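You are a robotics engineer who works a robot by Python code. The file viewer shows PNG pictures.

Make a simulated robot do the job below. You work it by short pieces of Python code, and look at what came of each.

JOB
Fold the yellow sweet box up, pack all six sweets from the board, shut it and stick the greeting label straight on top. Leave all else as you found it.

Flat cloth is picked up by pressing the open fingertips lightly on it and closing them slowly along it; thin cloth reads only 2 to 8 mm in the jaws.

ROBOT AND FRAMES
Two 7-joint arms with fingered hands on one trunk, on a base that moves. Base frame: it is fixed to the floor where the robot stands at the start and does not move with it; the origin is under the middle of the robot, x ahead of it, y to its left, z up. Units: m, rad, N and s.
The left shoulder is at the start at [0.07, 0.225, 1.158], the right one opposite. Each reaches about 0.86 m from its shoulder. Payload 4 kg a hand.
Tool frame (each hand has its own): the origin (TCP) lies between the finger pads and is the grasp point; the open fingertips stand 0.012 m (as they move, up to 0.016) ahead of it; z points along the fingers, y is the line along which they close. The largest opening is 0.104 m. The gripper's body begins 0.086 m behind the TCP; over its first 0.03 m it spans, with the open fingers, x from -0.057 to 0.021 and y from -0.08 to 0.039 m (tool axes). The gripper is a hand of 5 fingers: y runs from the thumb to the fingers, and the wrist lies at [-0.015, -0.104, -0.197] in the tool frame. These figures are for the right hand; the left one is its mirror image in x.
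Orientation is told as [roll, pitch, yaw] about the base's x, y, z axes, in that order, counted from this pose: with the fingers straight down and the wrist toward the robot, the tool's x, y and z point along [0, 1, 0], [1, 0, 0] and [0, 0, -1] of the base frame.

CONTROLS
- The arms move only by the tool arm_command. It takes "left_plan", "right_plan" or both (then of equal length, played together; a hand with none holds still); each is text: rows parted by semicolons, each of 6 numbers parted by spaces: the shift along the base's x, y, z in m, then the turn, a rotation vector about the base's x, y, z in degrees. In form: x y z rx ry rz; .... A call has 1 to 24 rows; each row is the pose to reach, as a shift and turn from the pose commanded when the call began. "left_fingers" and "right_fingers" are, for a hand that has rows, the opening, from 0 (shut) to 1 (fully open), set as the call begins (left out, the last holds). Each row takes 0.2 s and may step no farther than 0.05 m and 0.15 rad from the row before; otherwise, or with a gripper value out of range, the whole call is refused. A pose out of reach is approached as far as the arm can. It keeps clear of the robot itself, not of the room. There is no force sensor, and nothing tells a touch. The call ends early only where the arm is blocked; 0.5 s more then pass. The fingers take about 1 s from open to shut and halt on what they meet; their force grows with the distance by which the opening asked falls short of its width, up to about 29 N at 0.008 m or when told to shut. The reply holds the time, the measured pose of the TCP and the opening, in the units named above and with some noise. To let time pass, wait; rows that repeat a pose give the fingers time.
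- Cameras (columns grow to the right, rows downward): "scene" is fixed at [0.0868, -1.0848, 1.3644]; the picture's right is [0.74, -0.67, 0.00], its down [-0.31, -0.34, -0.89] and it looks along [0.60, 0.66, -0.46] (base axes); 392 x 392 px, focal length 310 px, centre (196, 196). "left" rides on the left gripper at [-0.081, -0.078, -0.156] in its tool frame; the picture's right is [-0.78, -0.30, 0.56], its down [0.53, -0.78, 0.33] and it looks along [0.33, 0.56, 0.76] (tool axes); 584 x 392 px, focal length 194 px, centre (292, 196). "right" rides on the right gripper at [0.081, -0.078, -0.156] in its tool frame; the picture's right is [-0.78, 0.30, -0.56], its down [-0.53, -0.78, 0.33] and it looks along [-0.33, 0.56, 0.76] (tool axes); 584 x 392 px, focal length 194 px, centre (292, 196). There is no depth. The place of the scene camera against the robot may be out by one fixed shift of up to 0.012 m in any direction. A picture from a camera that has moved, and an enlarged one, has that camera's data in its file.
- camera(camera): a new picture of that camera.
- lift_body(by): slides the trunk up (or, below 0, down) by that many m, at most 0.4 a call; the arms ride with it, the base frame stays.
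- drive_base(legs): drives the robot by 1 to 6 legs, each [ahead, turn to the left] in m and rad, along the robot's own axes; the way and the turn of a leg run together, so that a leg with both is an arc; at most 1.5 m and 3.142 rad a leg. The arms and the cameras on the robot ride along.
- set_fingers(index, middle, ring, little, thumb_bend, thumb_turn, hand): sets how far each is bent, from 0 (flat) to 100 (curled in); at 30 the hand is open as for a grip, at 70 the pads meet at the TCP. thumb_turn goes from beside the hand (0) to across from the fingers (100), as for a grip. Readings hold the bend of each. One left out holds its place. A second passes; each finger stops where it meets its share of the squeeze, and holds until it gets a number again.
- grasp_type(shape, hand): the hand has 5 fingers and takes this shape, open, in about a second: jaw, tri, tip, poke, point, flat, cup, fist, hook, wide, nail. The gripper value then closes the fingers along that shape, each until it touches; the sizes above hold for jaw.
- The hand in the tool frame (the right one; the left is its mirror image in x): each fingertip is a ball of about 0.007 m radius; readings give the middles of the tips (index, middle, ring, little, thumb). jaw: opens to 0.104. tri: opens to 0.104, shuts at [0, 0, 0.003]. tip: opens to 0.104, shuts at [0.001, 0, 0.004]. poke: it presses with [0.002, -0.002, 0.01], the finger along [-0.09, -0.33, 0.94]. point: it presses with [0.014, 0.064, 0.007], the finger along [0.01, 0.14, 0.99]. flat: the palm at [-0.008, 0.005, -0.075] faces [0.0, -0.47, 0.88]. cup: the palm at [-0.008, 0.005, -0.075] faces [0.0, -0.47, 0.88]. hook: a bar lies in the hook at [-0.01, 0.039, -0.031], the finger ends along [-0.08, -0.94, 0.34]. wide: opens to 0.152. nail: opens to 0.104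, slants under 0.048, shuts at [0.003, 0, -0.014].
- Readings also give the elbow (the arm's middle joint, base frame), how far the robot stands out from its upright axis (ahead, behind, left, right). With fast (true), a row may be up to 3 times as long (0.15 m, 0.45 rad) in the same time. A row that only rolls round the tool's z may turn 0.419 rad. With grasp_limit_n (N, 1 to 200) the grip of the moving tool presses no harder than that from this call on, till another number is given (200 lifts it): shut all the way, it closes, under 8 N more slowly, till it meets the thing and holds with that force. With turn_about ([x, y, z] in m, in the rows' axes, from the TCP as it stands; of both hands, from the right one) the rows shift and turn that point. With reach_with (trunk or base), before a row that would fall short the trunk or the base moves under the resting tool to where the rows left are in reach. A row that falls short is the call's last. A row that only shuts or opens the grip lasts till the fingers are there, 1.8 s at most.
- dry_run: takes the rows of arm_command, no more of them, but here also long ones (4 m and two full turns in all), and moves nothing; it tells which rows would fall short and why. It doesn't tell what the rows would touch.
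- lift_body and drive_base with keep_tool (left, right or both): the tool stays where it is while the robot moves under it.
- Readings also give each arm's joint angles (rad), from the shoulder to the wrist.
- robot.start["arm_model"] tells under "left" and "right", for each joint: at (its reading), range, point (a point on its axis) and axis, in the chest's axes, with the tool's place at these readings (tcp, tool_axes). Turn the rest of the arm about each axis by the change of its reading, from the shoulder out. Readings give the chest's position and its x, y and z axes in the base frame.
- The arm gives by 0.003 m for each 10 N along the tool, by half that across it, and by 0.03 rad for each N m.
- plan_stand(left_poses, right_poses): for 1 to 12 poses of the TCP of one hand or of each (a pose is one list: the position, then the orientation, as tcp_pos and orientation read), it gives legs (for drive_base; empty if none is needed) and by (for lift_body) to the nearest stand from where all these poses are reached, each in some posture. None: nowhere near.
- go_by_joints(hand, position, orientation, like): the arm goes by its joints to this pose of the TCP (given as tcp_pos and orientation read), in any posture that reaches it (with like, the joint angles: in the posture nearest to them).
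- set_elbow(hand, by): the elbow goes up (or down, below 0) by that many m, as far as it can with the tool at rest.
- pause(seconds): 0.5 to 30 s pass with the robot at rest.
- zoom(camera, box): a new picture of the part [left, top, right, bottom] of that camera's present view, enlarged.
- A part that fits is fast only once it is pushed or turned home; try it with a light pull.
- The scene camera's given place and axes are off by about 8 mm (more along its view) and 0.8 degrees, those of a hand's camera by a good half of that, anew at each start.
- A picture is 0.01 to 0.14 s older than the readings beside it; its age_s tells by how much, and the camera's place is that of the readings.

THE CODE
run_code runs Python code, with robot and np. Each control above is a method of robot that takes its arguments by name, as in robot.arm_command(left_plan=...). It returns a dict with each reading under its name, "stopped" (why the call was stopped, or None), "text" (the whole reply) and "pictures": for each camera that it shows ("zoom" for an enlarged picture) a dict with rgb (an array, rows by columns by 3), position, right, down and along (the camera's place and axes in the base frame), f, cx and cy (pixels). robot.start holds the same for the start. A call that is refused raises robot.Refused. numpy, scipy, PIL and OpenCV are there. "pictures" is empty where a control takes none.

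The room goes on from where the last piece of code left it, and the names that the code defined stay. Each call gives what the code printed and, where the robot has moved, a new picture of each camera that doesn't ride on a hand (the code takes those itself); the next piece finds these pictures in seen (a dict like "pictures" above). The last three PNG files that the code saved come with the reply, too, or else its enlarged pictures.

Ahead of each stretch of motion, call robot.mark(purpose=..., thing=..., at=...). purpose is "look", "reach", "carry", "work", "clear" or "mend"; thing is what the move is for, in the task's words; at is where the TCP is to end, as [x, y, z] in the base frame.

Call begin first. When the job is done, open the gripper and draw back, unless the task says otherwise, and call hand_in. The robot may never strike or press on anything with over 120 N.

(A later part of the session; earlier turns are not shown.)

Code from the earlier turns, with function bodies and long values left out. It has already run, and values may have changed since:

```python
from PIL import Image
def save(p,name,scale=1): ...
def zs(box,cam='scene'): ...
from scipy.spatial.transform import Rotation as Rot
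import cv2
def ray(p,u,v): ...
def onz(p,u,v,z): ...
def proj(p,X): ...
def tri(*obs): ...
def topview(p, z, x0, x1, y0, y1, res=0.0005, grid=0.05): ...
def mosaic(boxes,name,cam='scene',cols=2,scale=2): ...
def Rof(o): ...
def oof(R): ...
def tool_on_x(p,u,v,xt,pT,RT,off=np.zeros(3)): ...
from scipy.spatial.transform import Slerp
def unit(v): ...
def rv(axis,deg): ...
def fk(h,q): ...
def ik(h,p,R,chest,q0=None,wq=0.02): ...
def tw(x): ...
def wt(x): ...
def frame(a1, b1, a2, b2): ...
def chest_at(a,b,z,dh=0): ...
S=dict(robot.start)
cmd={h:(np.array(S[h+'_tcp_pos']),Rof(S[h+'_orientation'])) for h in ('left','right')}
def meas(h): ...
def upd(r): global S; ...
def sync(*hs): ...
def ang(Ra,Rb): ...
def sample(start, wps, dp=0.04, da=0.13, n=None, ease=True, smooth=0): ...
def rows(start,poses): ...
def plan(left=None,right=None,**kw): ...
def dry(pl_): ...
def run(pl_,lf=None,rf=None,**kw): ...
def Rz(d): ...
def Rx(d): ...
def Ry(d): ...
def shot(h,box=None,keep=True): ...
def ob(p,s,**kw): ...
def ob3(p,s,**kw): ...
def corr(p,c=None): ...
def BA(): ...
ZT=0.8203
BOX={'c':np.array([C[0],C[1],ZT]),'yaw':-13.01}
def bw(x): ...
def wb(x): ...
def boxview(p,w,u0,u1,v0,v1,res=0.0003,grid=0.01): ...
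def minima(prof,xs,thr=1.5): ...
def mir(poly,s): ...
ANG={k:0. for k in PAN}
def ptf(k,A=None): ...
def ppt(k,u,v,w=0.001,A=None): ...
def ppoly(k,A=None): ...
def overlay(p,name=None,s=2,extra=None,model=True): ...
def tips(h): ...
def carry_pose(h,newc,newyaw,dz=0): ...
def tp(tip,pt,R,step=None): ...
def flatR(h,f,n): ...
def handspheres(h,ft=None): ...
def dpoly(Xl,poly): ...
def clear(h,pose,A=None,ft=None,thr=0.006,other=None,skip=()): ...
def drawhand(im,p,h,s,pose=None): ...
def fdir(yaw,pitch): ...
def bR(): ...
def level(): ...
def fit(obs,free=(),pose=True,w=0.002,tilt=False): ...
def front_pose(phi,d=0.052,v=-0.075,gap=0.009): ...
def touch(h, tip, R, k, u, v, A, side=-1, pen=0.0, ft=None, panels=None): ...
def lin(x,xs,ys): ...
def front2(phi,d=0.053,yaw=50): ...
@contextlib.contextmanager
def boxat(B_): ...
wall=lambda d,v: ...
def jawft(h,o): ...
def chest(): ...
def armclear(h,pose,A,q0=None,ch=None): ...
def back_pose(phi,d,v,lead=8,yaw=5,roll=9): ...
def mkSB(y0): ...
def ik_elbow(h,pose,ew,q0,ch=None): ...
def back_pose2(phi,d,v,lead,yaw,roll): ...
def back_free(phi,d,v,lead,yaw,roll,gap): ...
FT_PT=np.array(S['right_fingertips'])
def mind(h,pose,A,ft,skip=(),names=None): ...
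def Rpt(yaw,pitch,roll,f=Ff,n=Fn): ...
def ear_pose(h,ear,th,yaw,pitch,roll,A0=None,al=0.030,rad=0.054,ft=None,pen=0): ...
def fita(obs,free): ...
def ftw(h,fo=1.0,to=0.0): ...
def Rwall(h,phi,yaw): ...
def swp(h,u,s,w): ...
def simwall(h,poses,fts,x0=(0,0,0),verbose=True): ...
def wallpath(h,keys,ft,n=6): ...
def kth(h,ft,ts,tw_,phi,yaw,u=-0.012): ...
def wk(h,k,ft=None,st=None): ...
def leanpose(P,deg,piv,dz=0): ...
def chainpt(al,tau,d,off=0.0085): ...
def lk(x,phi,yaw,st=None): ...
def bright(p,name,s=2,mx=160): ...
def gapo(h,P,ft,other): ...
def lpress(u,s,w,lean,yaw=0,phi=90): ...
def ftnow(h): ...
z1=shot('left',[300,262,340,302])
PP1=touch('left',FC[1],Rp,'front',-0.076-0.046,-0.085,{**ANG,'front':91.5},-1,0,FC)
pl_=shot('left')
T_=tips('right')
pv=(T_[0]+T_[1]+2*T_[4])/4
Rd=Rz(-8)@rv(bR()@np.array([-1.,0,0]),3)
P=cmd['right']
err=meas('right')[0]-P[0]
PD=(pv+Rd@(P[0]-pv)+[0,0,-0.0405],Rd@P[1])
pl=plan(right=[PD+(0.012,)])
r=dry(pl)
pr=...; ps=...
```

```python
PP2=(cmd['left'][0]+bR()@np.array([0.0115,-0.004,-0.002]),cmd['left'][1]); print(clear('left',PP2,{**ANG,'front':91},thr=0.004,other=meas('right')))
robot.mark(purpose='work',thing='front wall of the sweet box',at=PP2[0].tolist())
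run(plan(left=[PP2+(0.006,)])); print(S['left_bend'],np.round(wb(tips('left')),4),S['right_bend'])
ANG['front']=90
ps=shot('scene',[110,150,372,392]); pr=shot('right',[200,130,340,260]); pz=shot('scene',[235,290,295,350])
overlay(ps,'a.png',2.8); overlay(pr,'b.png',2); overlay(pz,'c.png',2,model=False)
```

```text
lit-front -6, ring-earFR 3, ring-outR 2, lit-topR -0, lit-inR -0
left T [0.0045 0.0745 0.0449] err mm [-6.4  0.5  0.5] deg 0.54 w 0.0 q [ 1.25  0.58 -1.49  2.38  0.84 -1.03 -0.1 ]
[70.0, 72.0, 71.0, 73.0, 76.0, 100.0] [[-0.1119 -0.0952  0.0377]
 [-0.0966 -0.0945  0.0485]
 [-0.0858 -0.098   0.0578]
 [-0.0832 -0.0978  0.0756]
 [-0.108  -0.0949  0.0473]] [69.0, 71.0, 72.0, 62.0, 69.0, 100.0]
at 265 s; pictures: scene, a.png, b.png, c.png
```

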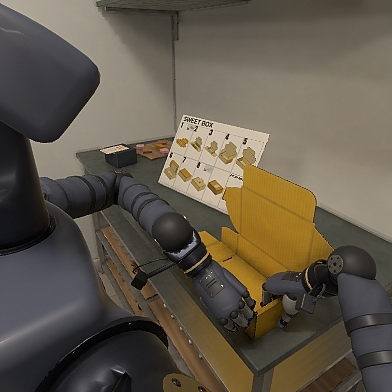

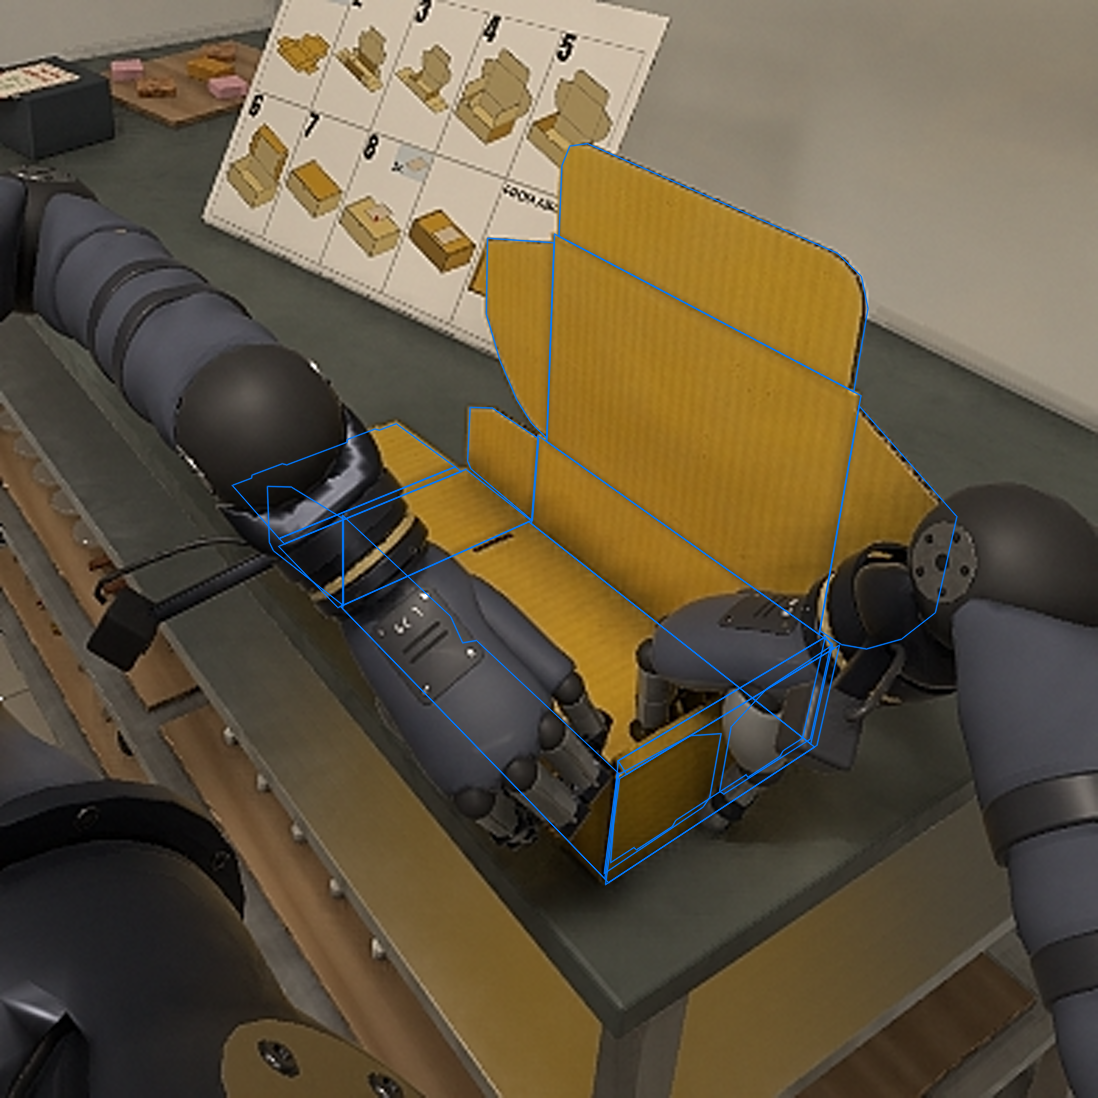

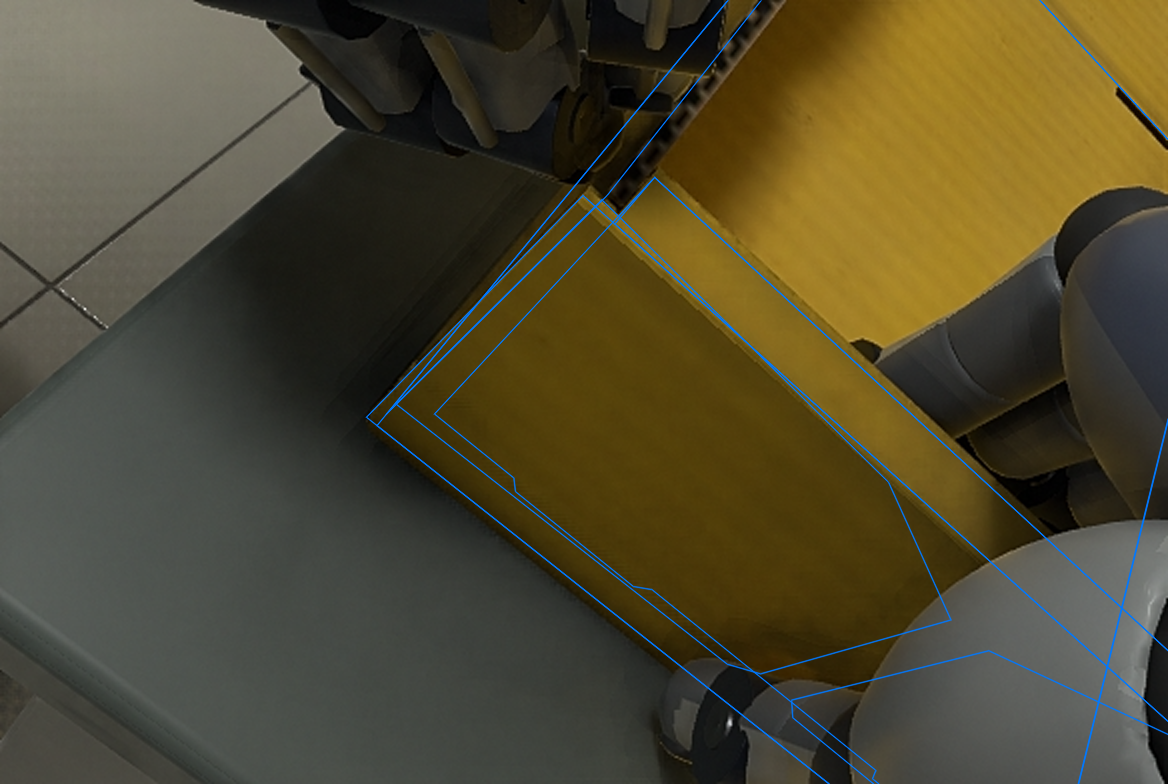

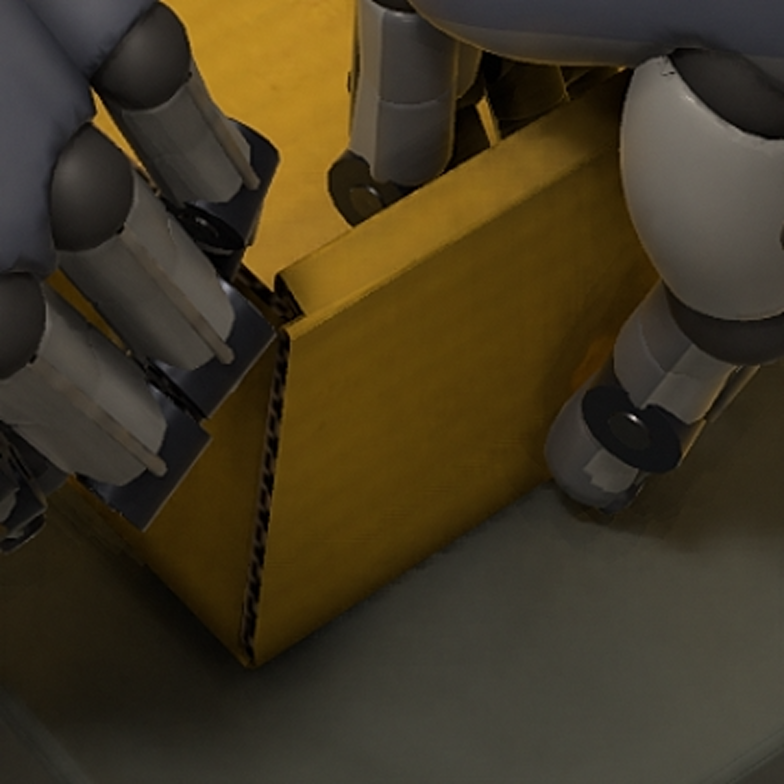

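```python
Xr,e=tri((corr(pr),664/2,170/2),(corr(pz),275/2,275/2)); xr=wb(Xr)+[0,0.118,0]; print('ridge front end',np.round(xr,4),e)
Xo,e=tri((corr(pr),583/2,197/2),(corr(pz),288/2,335/2)); print('outer top corner',np.round(wb(Xo)+[0,0.118,0],4),e)
FC=np.array(S['left_fingertips'])
Rp=lpress(0,0,0,20,-12,88)[1]
sA=xr[1]-0.0012
PT=tp(FC[0],bw([-0.058,-0.118+sA,0.092]),Rp); PB=tp(FC[0],bw([-0.058,-0.118+sA,0.0715]),Rp)
print(gapo('left',PB,FC,meas('right')),np.round(wb(PB[0]+FC@Rp.T)+[0,0.118,0],4))
w1=(cmd['left'][0]+bR()@[-0.017,0,0.012],cmd['left'][1],0.02); w2=tp(FC[0],bw([-0.115,-0.10,0.085]),Slerp([0,1],Rot.from_matrix([cmd['left'][1],Rp]))(0.5).as_matrix(),0.03)
pl=plan(left=[w1,w2,PT+(0.03,)])
for i,P in enumerate(pl['left']): print(i,np.round(wb(P[0]+P[1]@FC[0]),3),clear('left',P,{**ANG,'front':86},FC,thr=0.004,other=meas('right')))
r=dry(pl)
if 'fall short' not in r['text']:
    robot.mark(purpose='work',thing='top of the right side wall',at=PB[0].tolist())
    run(pl); print(np.round(wb(tips('left'))+[0,0.118,0],4))
    pr=shot('right',[220,110,360,240]); pz=shot('left',[280,190,380,260])
    overlay(pr,'b.png',2); bright(pz,'a.png',mx=120)
```

```text
ridge front end [-0.0729  0.01    0.0729] [np.float64(0.00018930622629012946), np.float64(0.00018930622629010426)]
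outer top corner [-0.0776  0.0019  0.0702] [np.float64(0.00025463943427868536), np.float64(0.0002546394342786294)]
lit-palm -11 [[-0.058   0.0088  0.0715]
 [-0.041   0.0077  0.0795]
 [-0.0292  0.0027  0.0865]
 [-0.0236  0.0015  0.1037]
 [-0.0525  0.0082  0.0803]]
0 [-0.112 -0.096  0.042] ring-front -3
1 [-0.121 -0.097  0.056] 
2 [-0.116 -0.099  0.081] 
3 [-0.095 -0.103  0.087] 
4 [-0.07  -0.107  0.09 ] ring-OTHER palm 2
5 [-0.058 -0.109  0.092] ring-OTHER palm -8
dry(6 rows): every row is in reach
left fingertips at the last pose, as now bent (base frame): [[0.475, -0.838, 0.913], [0.492, -0.842, 0.92], [0.503, -0.849, 0.928], [0.507, -0.851, 0.944], [0.481, -0.841, 0.92]]
left T [0.0565 0.0618 0.0995] err mm [-3.9 -0.1  0.9] deg 0.54 w 0.0 q [ 1.45  0.48 -1.39  2.07  1.44 -1.05 -0.41]
[[-0.0618  0.0088  0.0929]
 [-0.0449  0.0077  0.1009]
 [-0.032   0.0013  0.109 ]
 [-0.0276  0.0001  0.1244]
 [-0.0564  0.0083  0.1017]]
at 267 s; pictures: scene, b.png, a.png
```

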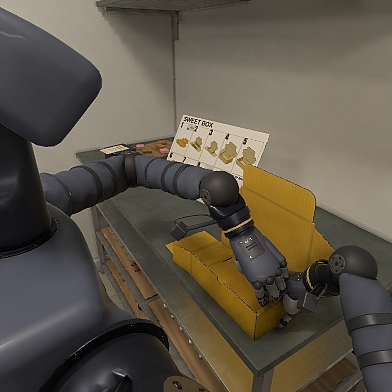

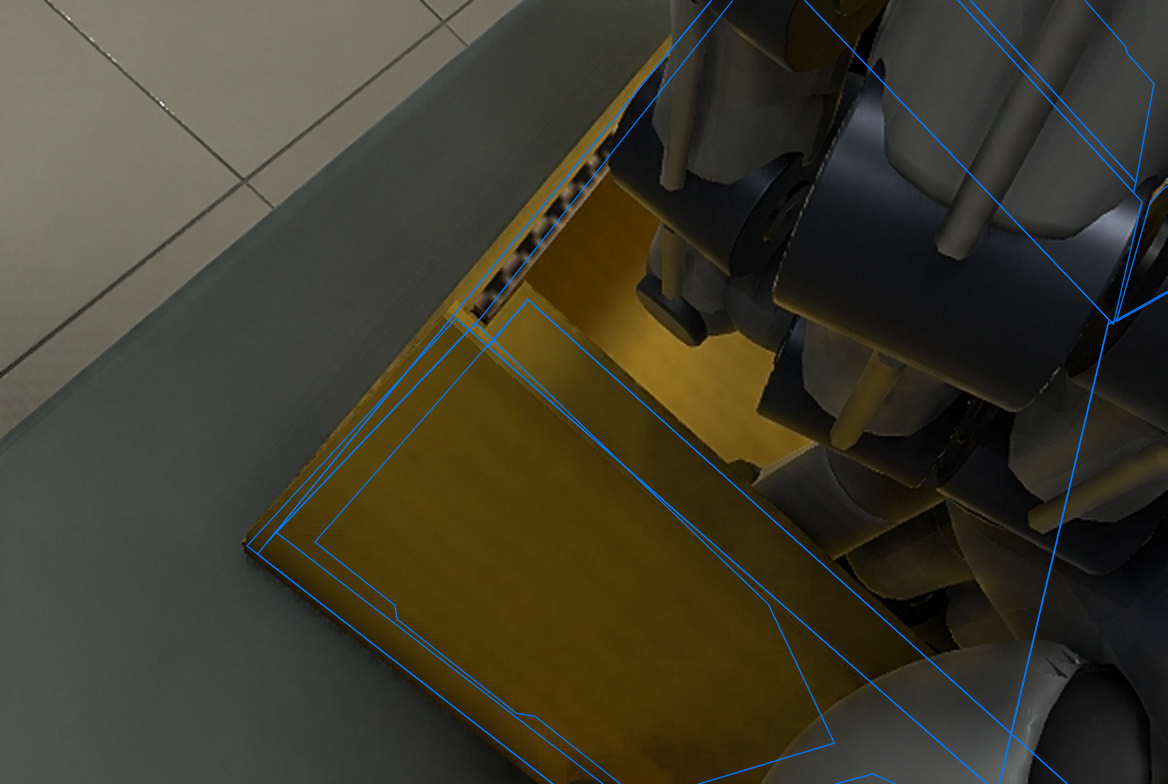

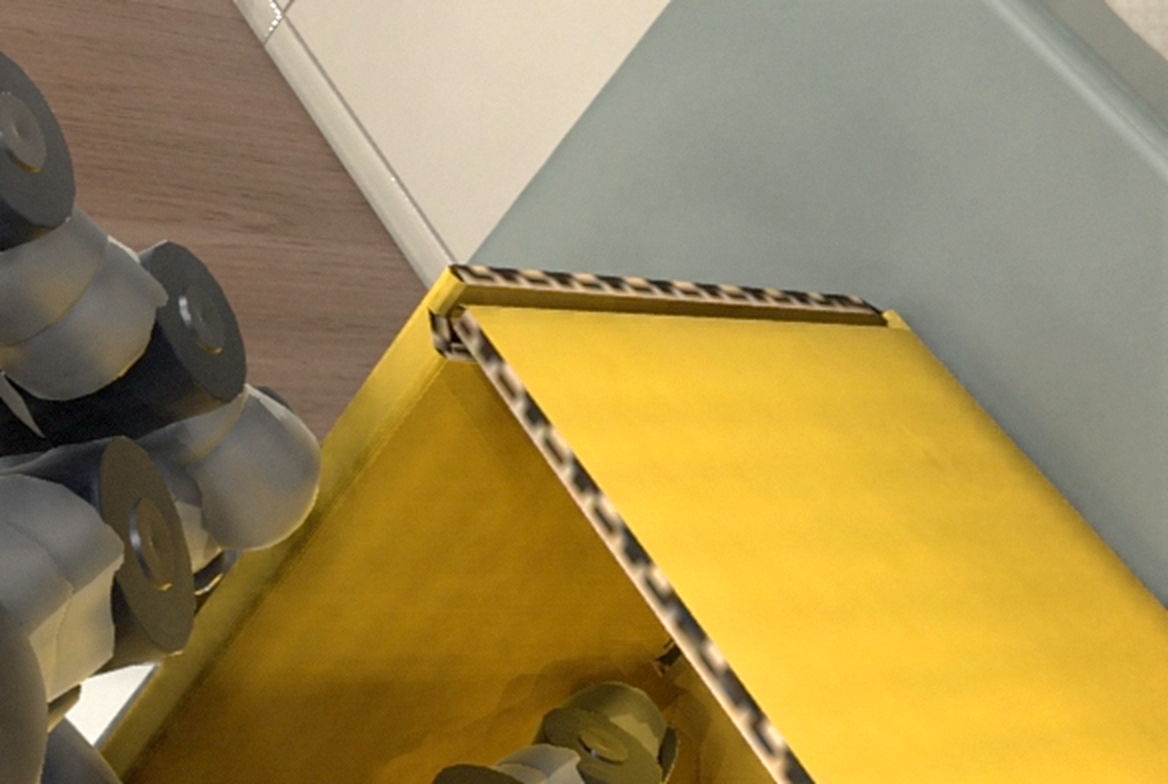

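```python
def gapv(h,P,ft,other): return float(gapo(h,P,ft,other).split()[-1])
for lean,yaw,phi,u in [(25,-15,85,-0.066),(35,-20,85,-0.066),(40,-20,85,-0.066),(35,-30,85,-0.066),(45,-25,85,-0.066),(35,-20,95,-0.066)]:
    Rp=lpress(0,0,0,lean,yaw,phi)[1]; P=tp(FC[0],bw([u,-0.118+0.0085,0.078]),Rp)
    print(lean,yaw,phi,gapo('left',P,FC,meas('right')),mind('left',P,ANG,FC,skip=['outR','topR','inR','earFR']),armclear('left',P,ANG)[:2])
```

```text
25 -15 85 lit-palm 0 (0.0032, 'ind-front') (array([ 1.41,  0.5 , -1.42,  2.11,  1.36, -0.99, -0.47]), np.float64(0.0))
35 -20 85 ring-palm 8 (0.0032, 'ind-front') (array([ 1.43,  0.5 , -1.45,  2.19,  1.2 , -1.  , -0.49]), np.float64(0.0))
40 -20 85 ring-palm 10 (0.0027, 'ind-front') (array([ 1.41,  0.5 , -1.46,  2.24,  1.07, -1.02, -0.44]), np.float64(0.0))
35 -30 85 lit-palm 11 (0.0028, 'ind-front') (array([ 1.47,  0.45, -1.46,  2.12,  1.36, -1.05, -0.69]), np.float64(0.0))
45 -25 85 ring-palm 13 (0.0019, 'ind-front') (array([ 1.43,  0.48, -1.49,  2.26,  1.03, -1.04, -0.49]), np.float64(0.0))
35 -20 95 ring-palm 9 (0.0026, 'ind-front') (array([ 1.5 ,  0.39, -1.5 ,  2.2 ,  1.09, -1.17, -0.3 ]), np.float64(0.0))
at 267 s; pictures: none, as the robot has not moved
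```

```python
Rp=lpress(0,0,0,35,-26,87)[1]
PT=tp(FC[0],bw([-0.0645,-0.118+0.0088,0.087]),Rp); PB=tp(FC[0],bw([-0.0635,-0.118+0.009,0.0695]),Rp)
g=gapv('left',(PB[0]+[0,0,0.009],Rp),FC,meas('right')); print(g)
pl=plan(left=[PT+(0.02,),PB+(0.007,)]); r=dry(pl)
if 'fall short' not in r['text'] and g>6:
    robot.mark(purpose='work',thing='top of the right side wall',at=PB[0].tolist())
    r=run(pl); print(np.round(wb(tips('left'))+[0,0.118,0],4),S['left_bend'],'click' in r['text'].lower())
    pr=shot('right',[220,110,360,240]); pz=shot('left',[280,190,380,260]); pz2=shot('scene',[235,290,295,350])
    overlay(pr,'b.png',2); bright(pz,'a.png',mx=120); overlay(pz2,'c.png',2,model=False)
```

```text
8.0
dry(7 rows): every row is in reach
left fingertips at the last pose, as now bent (base frame): [[0.47, -0.838, 0.89], [0.482, -0.845, 0.901], [0.49, -0.856, 0.911], [0.489, -0.859, 0.927], [0.472, -0.841, 0.899]]
left T [0.0509 0.0615 0.0817] err mm [-2.4  1.4  4.4] deg 0.67 w 0.0 q [ 1.45  0.47 -1.47  2.16  1.25 -1.05 -0.57]
[[-0.0649  0.0138  0.0765]
 [-0.0522  0.0049  0.0856]
 [-0.0431  0.      0.0977]
 [-0.0404 -0.0106  0.1133]
 [-0.0631  0.008   0.0836]] [72.0, 72.0, 72.0, 71.0, 76.0, 100.0] False
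at 268 s; pictures: scene, b.png, a.png, c.png
```

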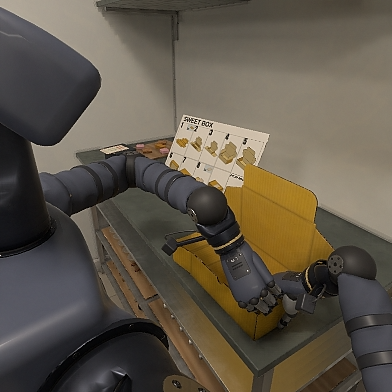

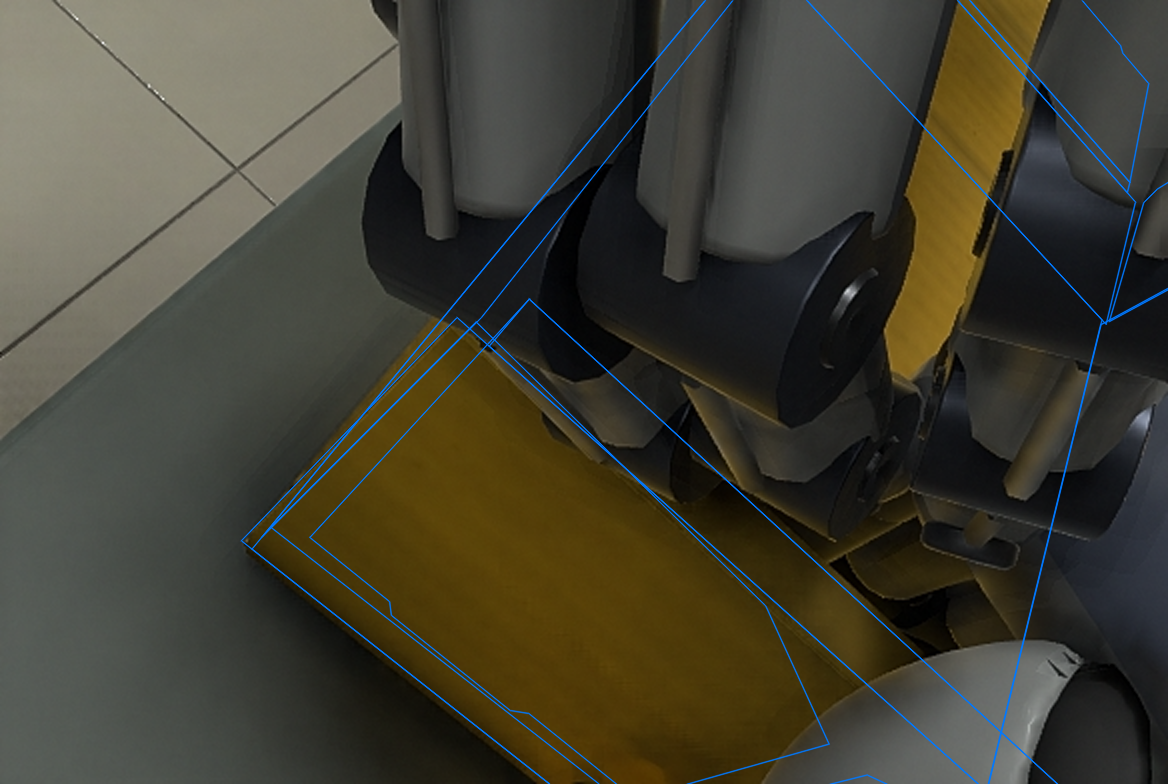

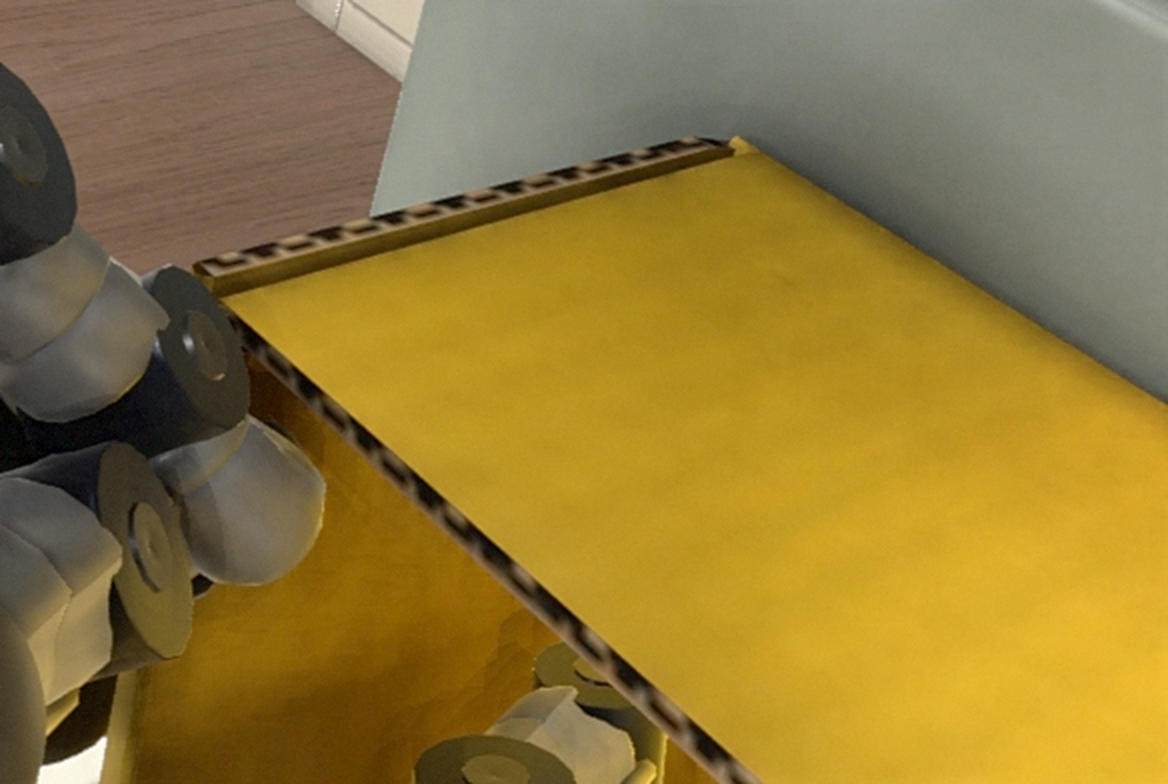

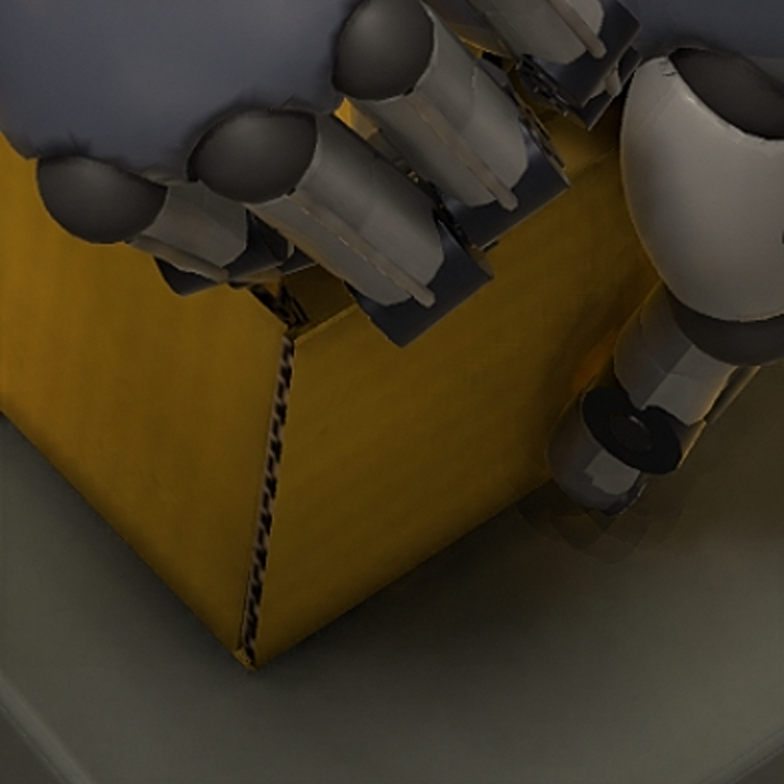

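```python
FCn=np.array(S['left_fingertips']); print(gapo('left',(meas('left')[0]+[0,0,-0.003],meas('left')[1]),FCn,meas('right')))
PB3=(PB[0]+bR()@np.array([0.001,-0.002,-0.007]),Rp)
r=run(plan(left=[PB3+(0.007,)])); print(np.round(wb(tips('left'))+[0,0.118,0],4),S['left_bend'],'click' in r['text'].lower())
pz=shot('left',[280,190,380,260]); pz2=shot('scene',[235,290,295,350])
bright(pz,'a.png',mx=120); overlay(pz2,'c.png',2,model=False)
```

```text
lit-palm 5
left T [0.0508 0.0594 0.0786] err mm [-3.6  1.2  8.3] deg 1.36 w 0.0 q [ 1.44  0.46 -1.48  2.16  1.22 -1.04 -0.57]
[[-0.0652  0.0126  0.0729]
 [-0.0518  0.0058  0.0825]
 [-0.043  -0.004   0.0936]
 [-0.0403 -0.0109  0.1105]
 [-0.0601  0.0092  0.0792]] [71.0, 72.0, 72.0, 72.0, 70.0, 100.0] False
at 269 s; pictures: scene, a.png, c.png
```

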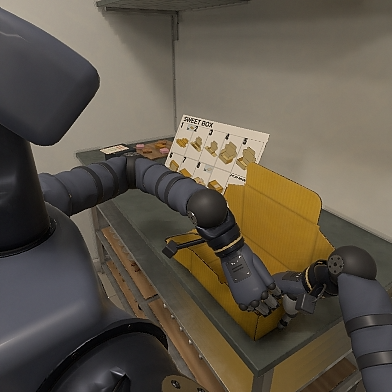

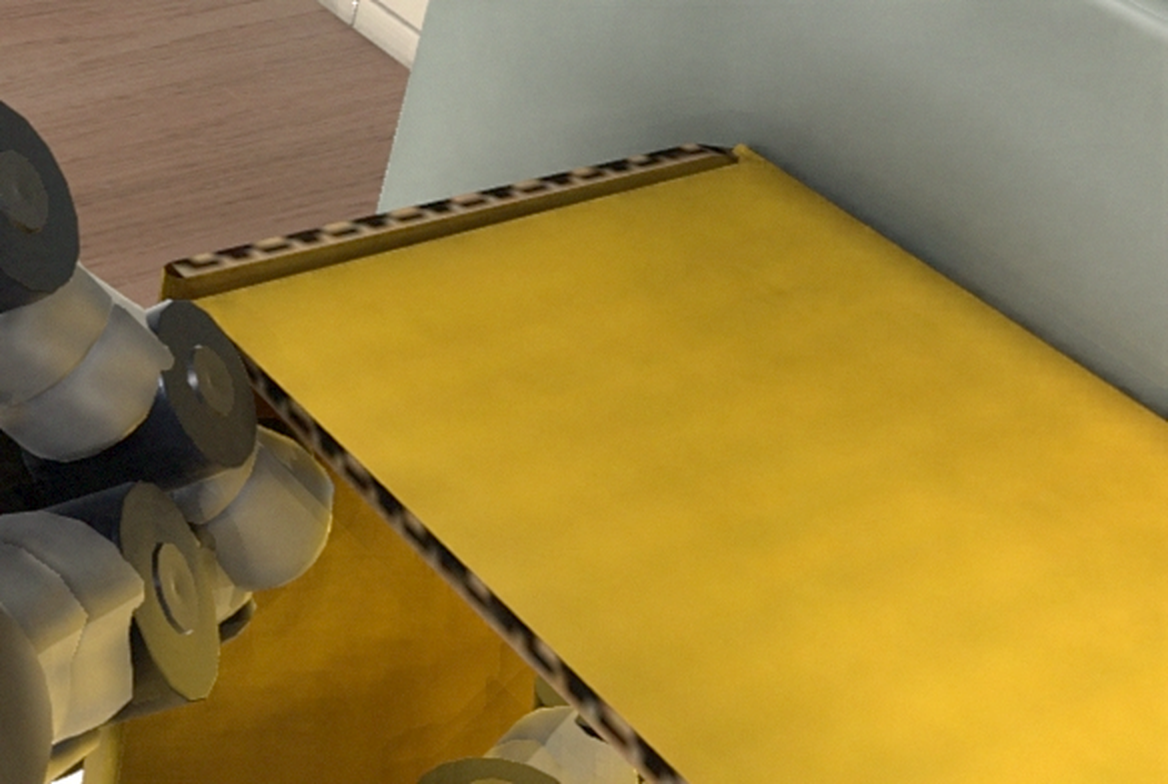

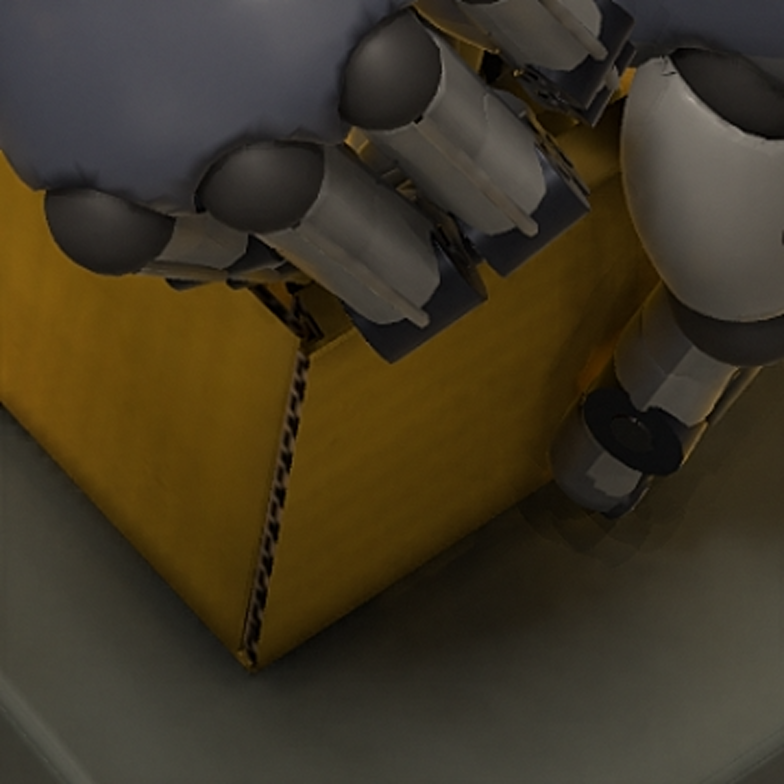

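```python
ANG.update(front=90,topR=85,inR=95)
FT_PTL=FT_PT*[-1,1,1]
T_=tips('right'); pv=(T_[0]+T_[1]+2*T_[4])/4; pv[2]=ZT
dy=(18-9.95)-BOX['yaw']; B3={'c':pv+Rz(dy)@(BOX['c']-pv),'yaw':BOX['yaw']+dy,'tilt':np.zeros(3)}; print(dy,wt(B3['c']))
with boxat(B3):
    WBL=[]
    for th in [-12,10,35,60,85,110,135,157]:
        P,A=ear_pose('left','earBL',th,-lin(th,[0,60,158],[92,80,58]),50,-lin(th,[0,158],[0,15]),ft=FT_PTL); WBL.append(P)
        print(th,np.round(wb(P[0]+P[1]@FT_PTL[0]),3),clear('left',P,A,FT_PTL,thr=0.01),armclear('left',P,A))
    PL0=tp(FT_PTL[0],bw([0.10,0.215,0.075]),WBL[0][1]); print('pre',clear('left',PL0,ANG,FT_PTL,thr=0.025),'|',clear('left',PL0,ANG,FC,thr=0.025))
sl=Slerp([0,1],Rot.from_matrix([cmd['left'][1],PL0[1]]))
wl=[(cmd['left'][0]+bR()@[-0.004,0.006,0.035],cmd['left'][1],0.025),(bw([-0.045,0.0,0.125]),sl(0.25).as_matrix(),0.047),(bw([-0.02,0.19,0.115]),sl(0.75).as_matrix(),0.047),PL0]
pl=plan(left=wl); ok=True
for i,P in enumerate(pl['left']):
    c_=clear('left',P,ANG,FC,thr=0.008,other=meas('right')); print(i,np.round(wb(P[0]),3),c_)
    if i>1 and c_: ok=False
r=dry(pl)
if ok and 'fall short' not in r['text']:
    robot.mark(purpose='reach',thing='back left ear of the sweet box',at=PL0[0].tolist())
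    run(pl); pl_=shot('left'); overlay(pl_,'b.png',2)
    uv=proj(corr(pl_),bw([0,-0.112,0.03])); pz=shot('left',[uv[0]-48,uv[1]-32,uv[0]+48,uv[1]+32]); bright(pz,'a.png',mx=130)
```

```text
15.825038046479825 [0.0776 0.1682 0.    ]
-12 [0.098 0.165 0.031] ind-earBL -0 (array([ 0.67,  1.02, -0.74,  1.34,  2.37, -1.26, -1.56]), np.float64(0.0), array([-0.23,  0.59,  0.14]), (np.float64(0.153), 'inL'))
10 [0.075 0.169 0.031] ind-earBL -0 (array([ 0.64,  1.16, -0.84,  1.48,  2.5 , -1.12, -1.59]), np.float64(0.0), array([-0.26,  0.6 ,  0.17]), (np.float64(0.15), 'inL'))
35 [0.052 0.164 0.031] ind-earBL -0 (array([ 0.74,  1.34, -1.12,  1.69,  2.71, -0.86, -1.67]), np.float64(0.0), array([-0.29,  0.62,  0.21]), (np.float64(0.141), 'inL'))
60 [0.033 0.149 0.031] ind-earBL -0 (array([ 0.83,  1.44, -1.31,  1.88,  2.84, -0.62, -1.72]), np.float64(0.0), array([-0.31,  0.62,  0.24]), (np.float64(0.13), 'inL'))
85 [0.023 0.128 0.031] ind-earBL -0 (array([ 0.56,  1.47, -1.1 ,  2.05,  2.84, -0.38, -1.69]), np.float64(0.0), array([-0.33,  0.62,  0.24]), (np.float64(0.108), 'inL'))
110 [0.022 0.104 0.031] ind-earBL 0 (array([ 1.7 ,  1.43, -2.36,  2.18,  0.79,  0.17,  0.47]), np.float64(0.0), array([-0.3 ,  0.63,  0.27]), (np.float64(0.088), 'inL'))
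135 [0.032 0.083 0.031] ind-earBL -0 (array([-0.02,  1.27, -0.49,  2.26,  0.96, -0.21,  0.2 ]), np.float64(0.0), array([-0.35,  0.61,  0.17]), (np.float64(0.074), 'inL'))
157 [0.047 0.068 0.031] ind-earBL 0 (array([-0.21,  0.67, -0.06,  2.3 ,  0.96, -0.75, -0.12]), np.float64(0.0), array([-0.38,  0.49,  0.02]), (np.float64(0.064), 'earFL'))
pre  | 
0 [-0.06  -0.108  0.082] ind-front 1, ind-earFR -1, ind-outR -0, ind-topR -6, ind-inR -6, lit-OTHER palm 5
1 [-0.063 -0.105  0.104] ring-OTHER palm 8
2 [-0.056 -0.065  0.113] 
3 [-0.049 -0.023  0.121] 
4 [-0.042  0.019  0.124] 
5 [-0.037  0.062  0.122] 
6 [-0.031  0.104  0.12 ] 
7 [-0.026  0.147  0.117] 
8 [-0.02   0.189  0.115] 
9 [-0.013  0.218  0.094] 
10 [-0.005  0.247  0.072] 
11 [0.002 0.275 0.05 ] 
12 [0.006 0.29  0.04 ] 
dry(13 rows): every row is in reach
left fingertips at the last pose, as now bent (base frame): [[0.586, -0.454, 0.856], [0.603, -0.451, 0.856], [0.62, -0.45, 0.86], [0.633, -0.443, 0.871], [0.594, -0.452, 0.858]]
left T [0.1051 0.4617 0.038 ] err mm [ 1.2  1.2 -1.5] deg 0.32 w 0.0 q [ 0.99  1.2  -1.15  1.29  2.64 -1.3  -1.67]
at 276 s; pictures: scene, b.png, a.png
```

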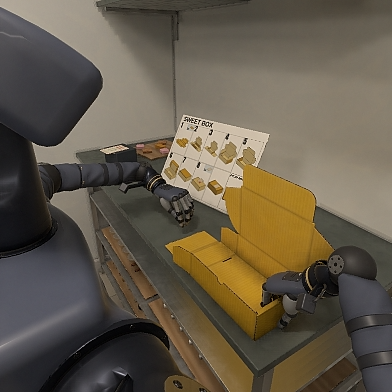

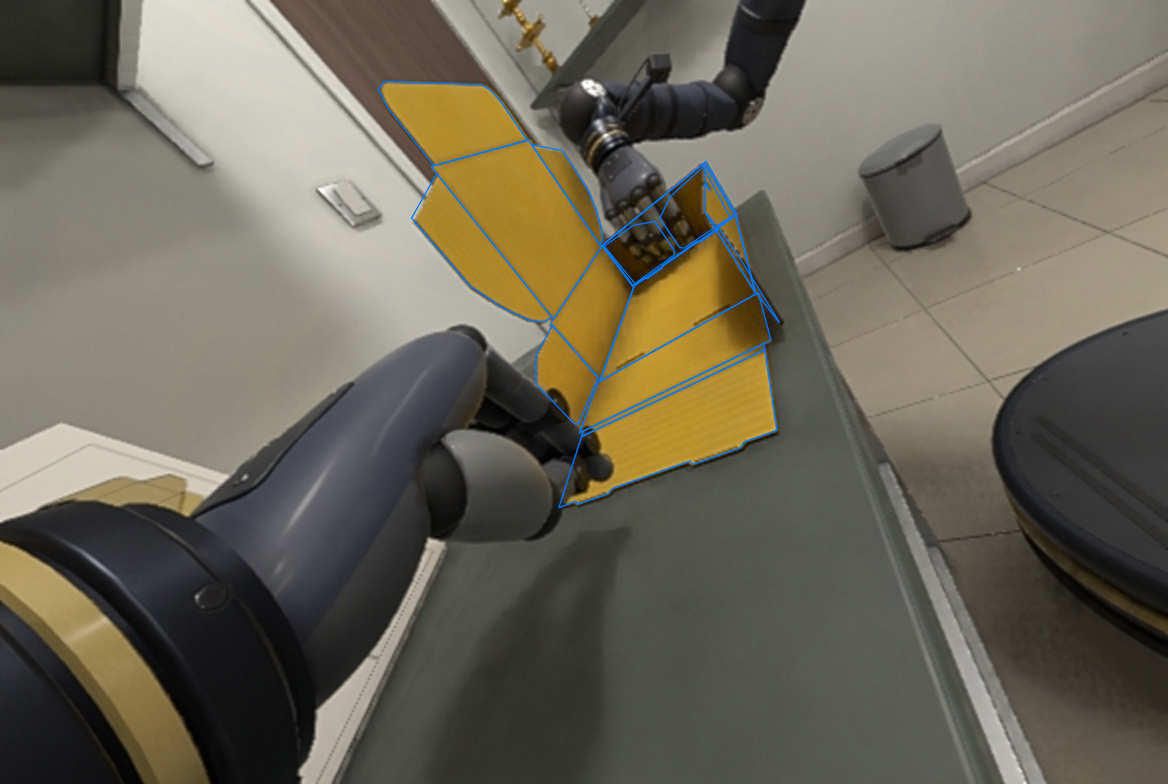

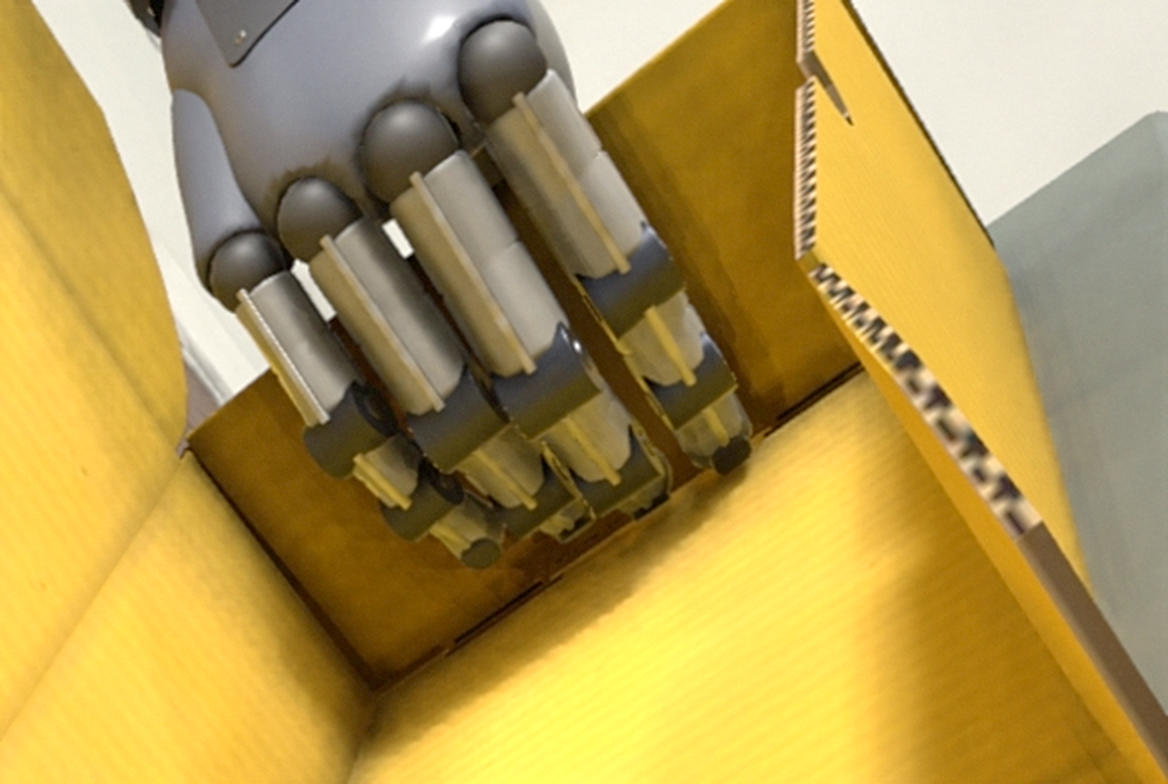

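```python
for nm,u_ in (('a.png',0.042),('b.png',-0.04)):
    uv=proj(corr(pl_),bw([u_,-0.111,0.003])); pz=shot('left',[uv[0]-15,uv[1]-10,uv[0]+15,uv[1]+10]); bright(pz,nm,mx=110)
print(pz['f'],np.round(wb(corr(pl_)['position']),3))
```

```text
3105.8 [-0.109  0.41   0.128]
at 279 s; pictures: a.png, b.png
```

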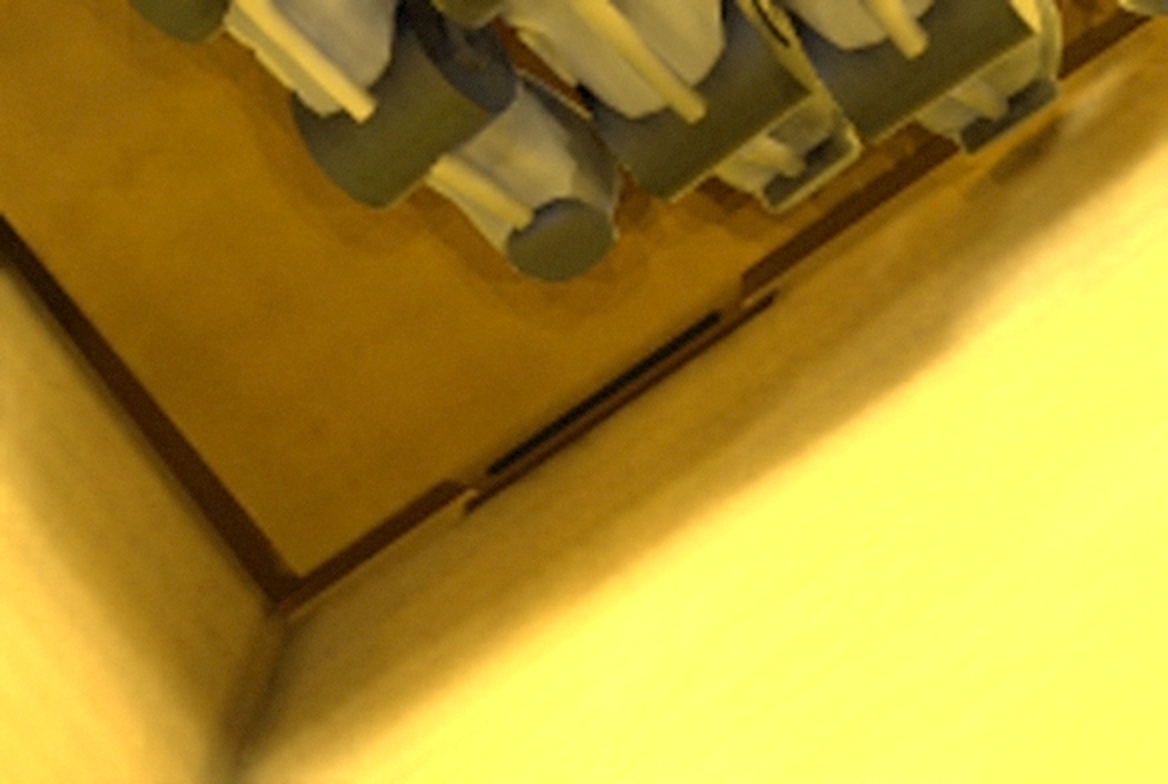

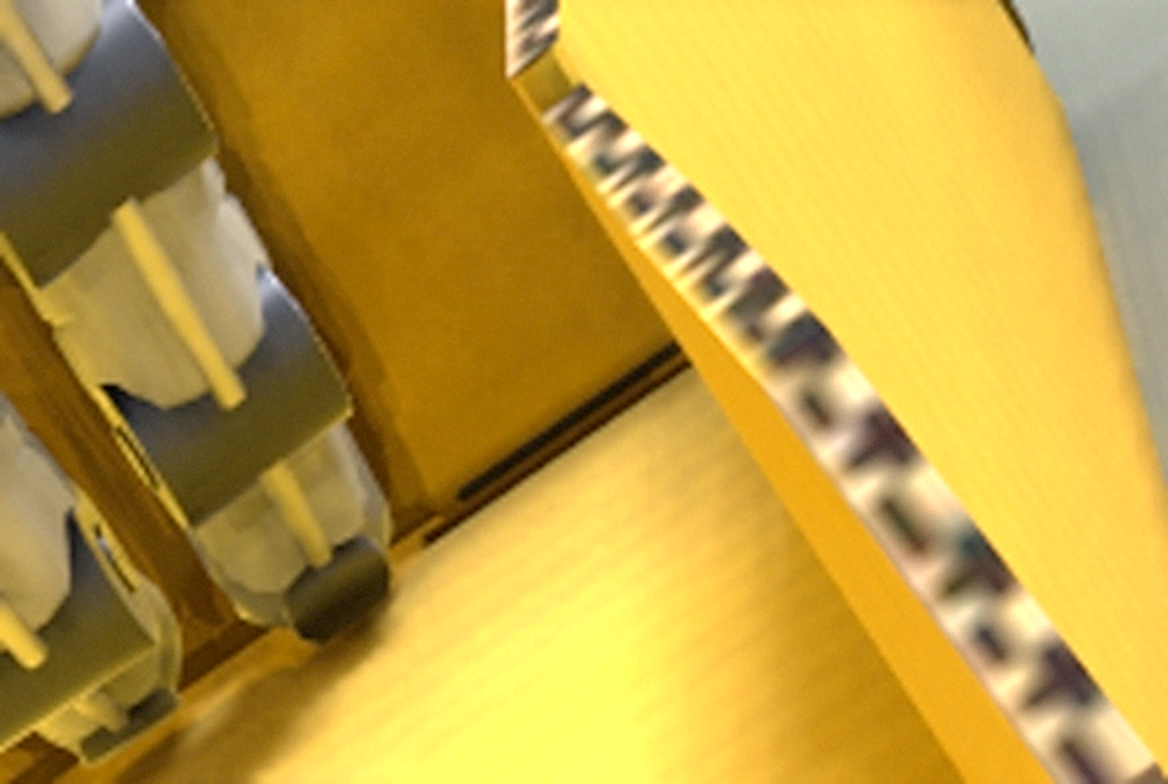

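```python
ps=shot('scene'); pr=shot('right')
def zat(cam,p,X,hw,hh=None):
    uv=proj(corr(p),X); hh=hh or hw; return shot(cam,[uv[0]-hw,uv[1]-hh,uv[0]+hw,uv[1]+hh])
def boxtop(p,w,u0,u1,v0,v1,res=0.00005,grid=0.002):
    us=np.arange(u1,u0,-res); vs=np.arange(v1,v0,-res); U,V=np.meshgrid(us,vs,indexing='ij')
    uv=proj(corr(p),bw(np.stack([U,V,np.full_like(U,w)],-1))).astype(np.float32)
    im=cv2.remap(np.asarray(p['rgb']).astype(np.uint8),uv[...,0]-0.5,uv[...,1]-0.5,cv2.INTER_CUBIC)
    for v in np.arange(np.ceil(v0/grid)*grid,v1,grid):
        c=int((v1-v)/res); cv2.line(im,(c,0),(c,25),(0,200,255),1); cv2.putText(im,'%.0f'%(v*1000),(c+1,38),0,0.35,(255,255,255),1)
    return im
za=zat('scene',ps,bw([0.0405,0.112,0.002]),20); zb=zat('right',pr,bw([-0.0405,0.112,0.002]),22,15)
Image.fromarray(np.hstack([boxtop(za,0.002,0.02,0.062,0.10,0.126),boxtop(zb,0.002,-0.062,-0.02,0.10,0.126)])).save('a.png')
with boxat({'c':tw([0.0999,0.1722,0]),'yaw':6.09-9.95,'tilt':np.zeros(3)}):
    im=boxtop(z1,0.002,0.01,0.052,-0.126,-0.10); Image.fromarray(np.clip(im.astype(float)*2.2,0,255).astype(np.uint8)).save('b.png'); print(np.round(wb(corr(z1)['position']),3))
```

```text
[-0.181 -0.008  0.194]
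at 283 s; pictures: a.png, b.png
```

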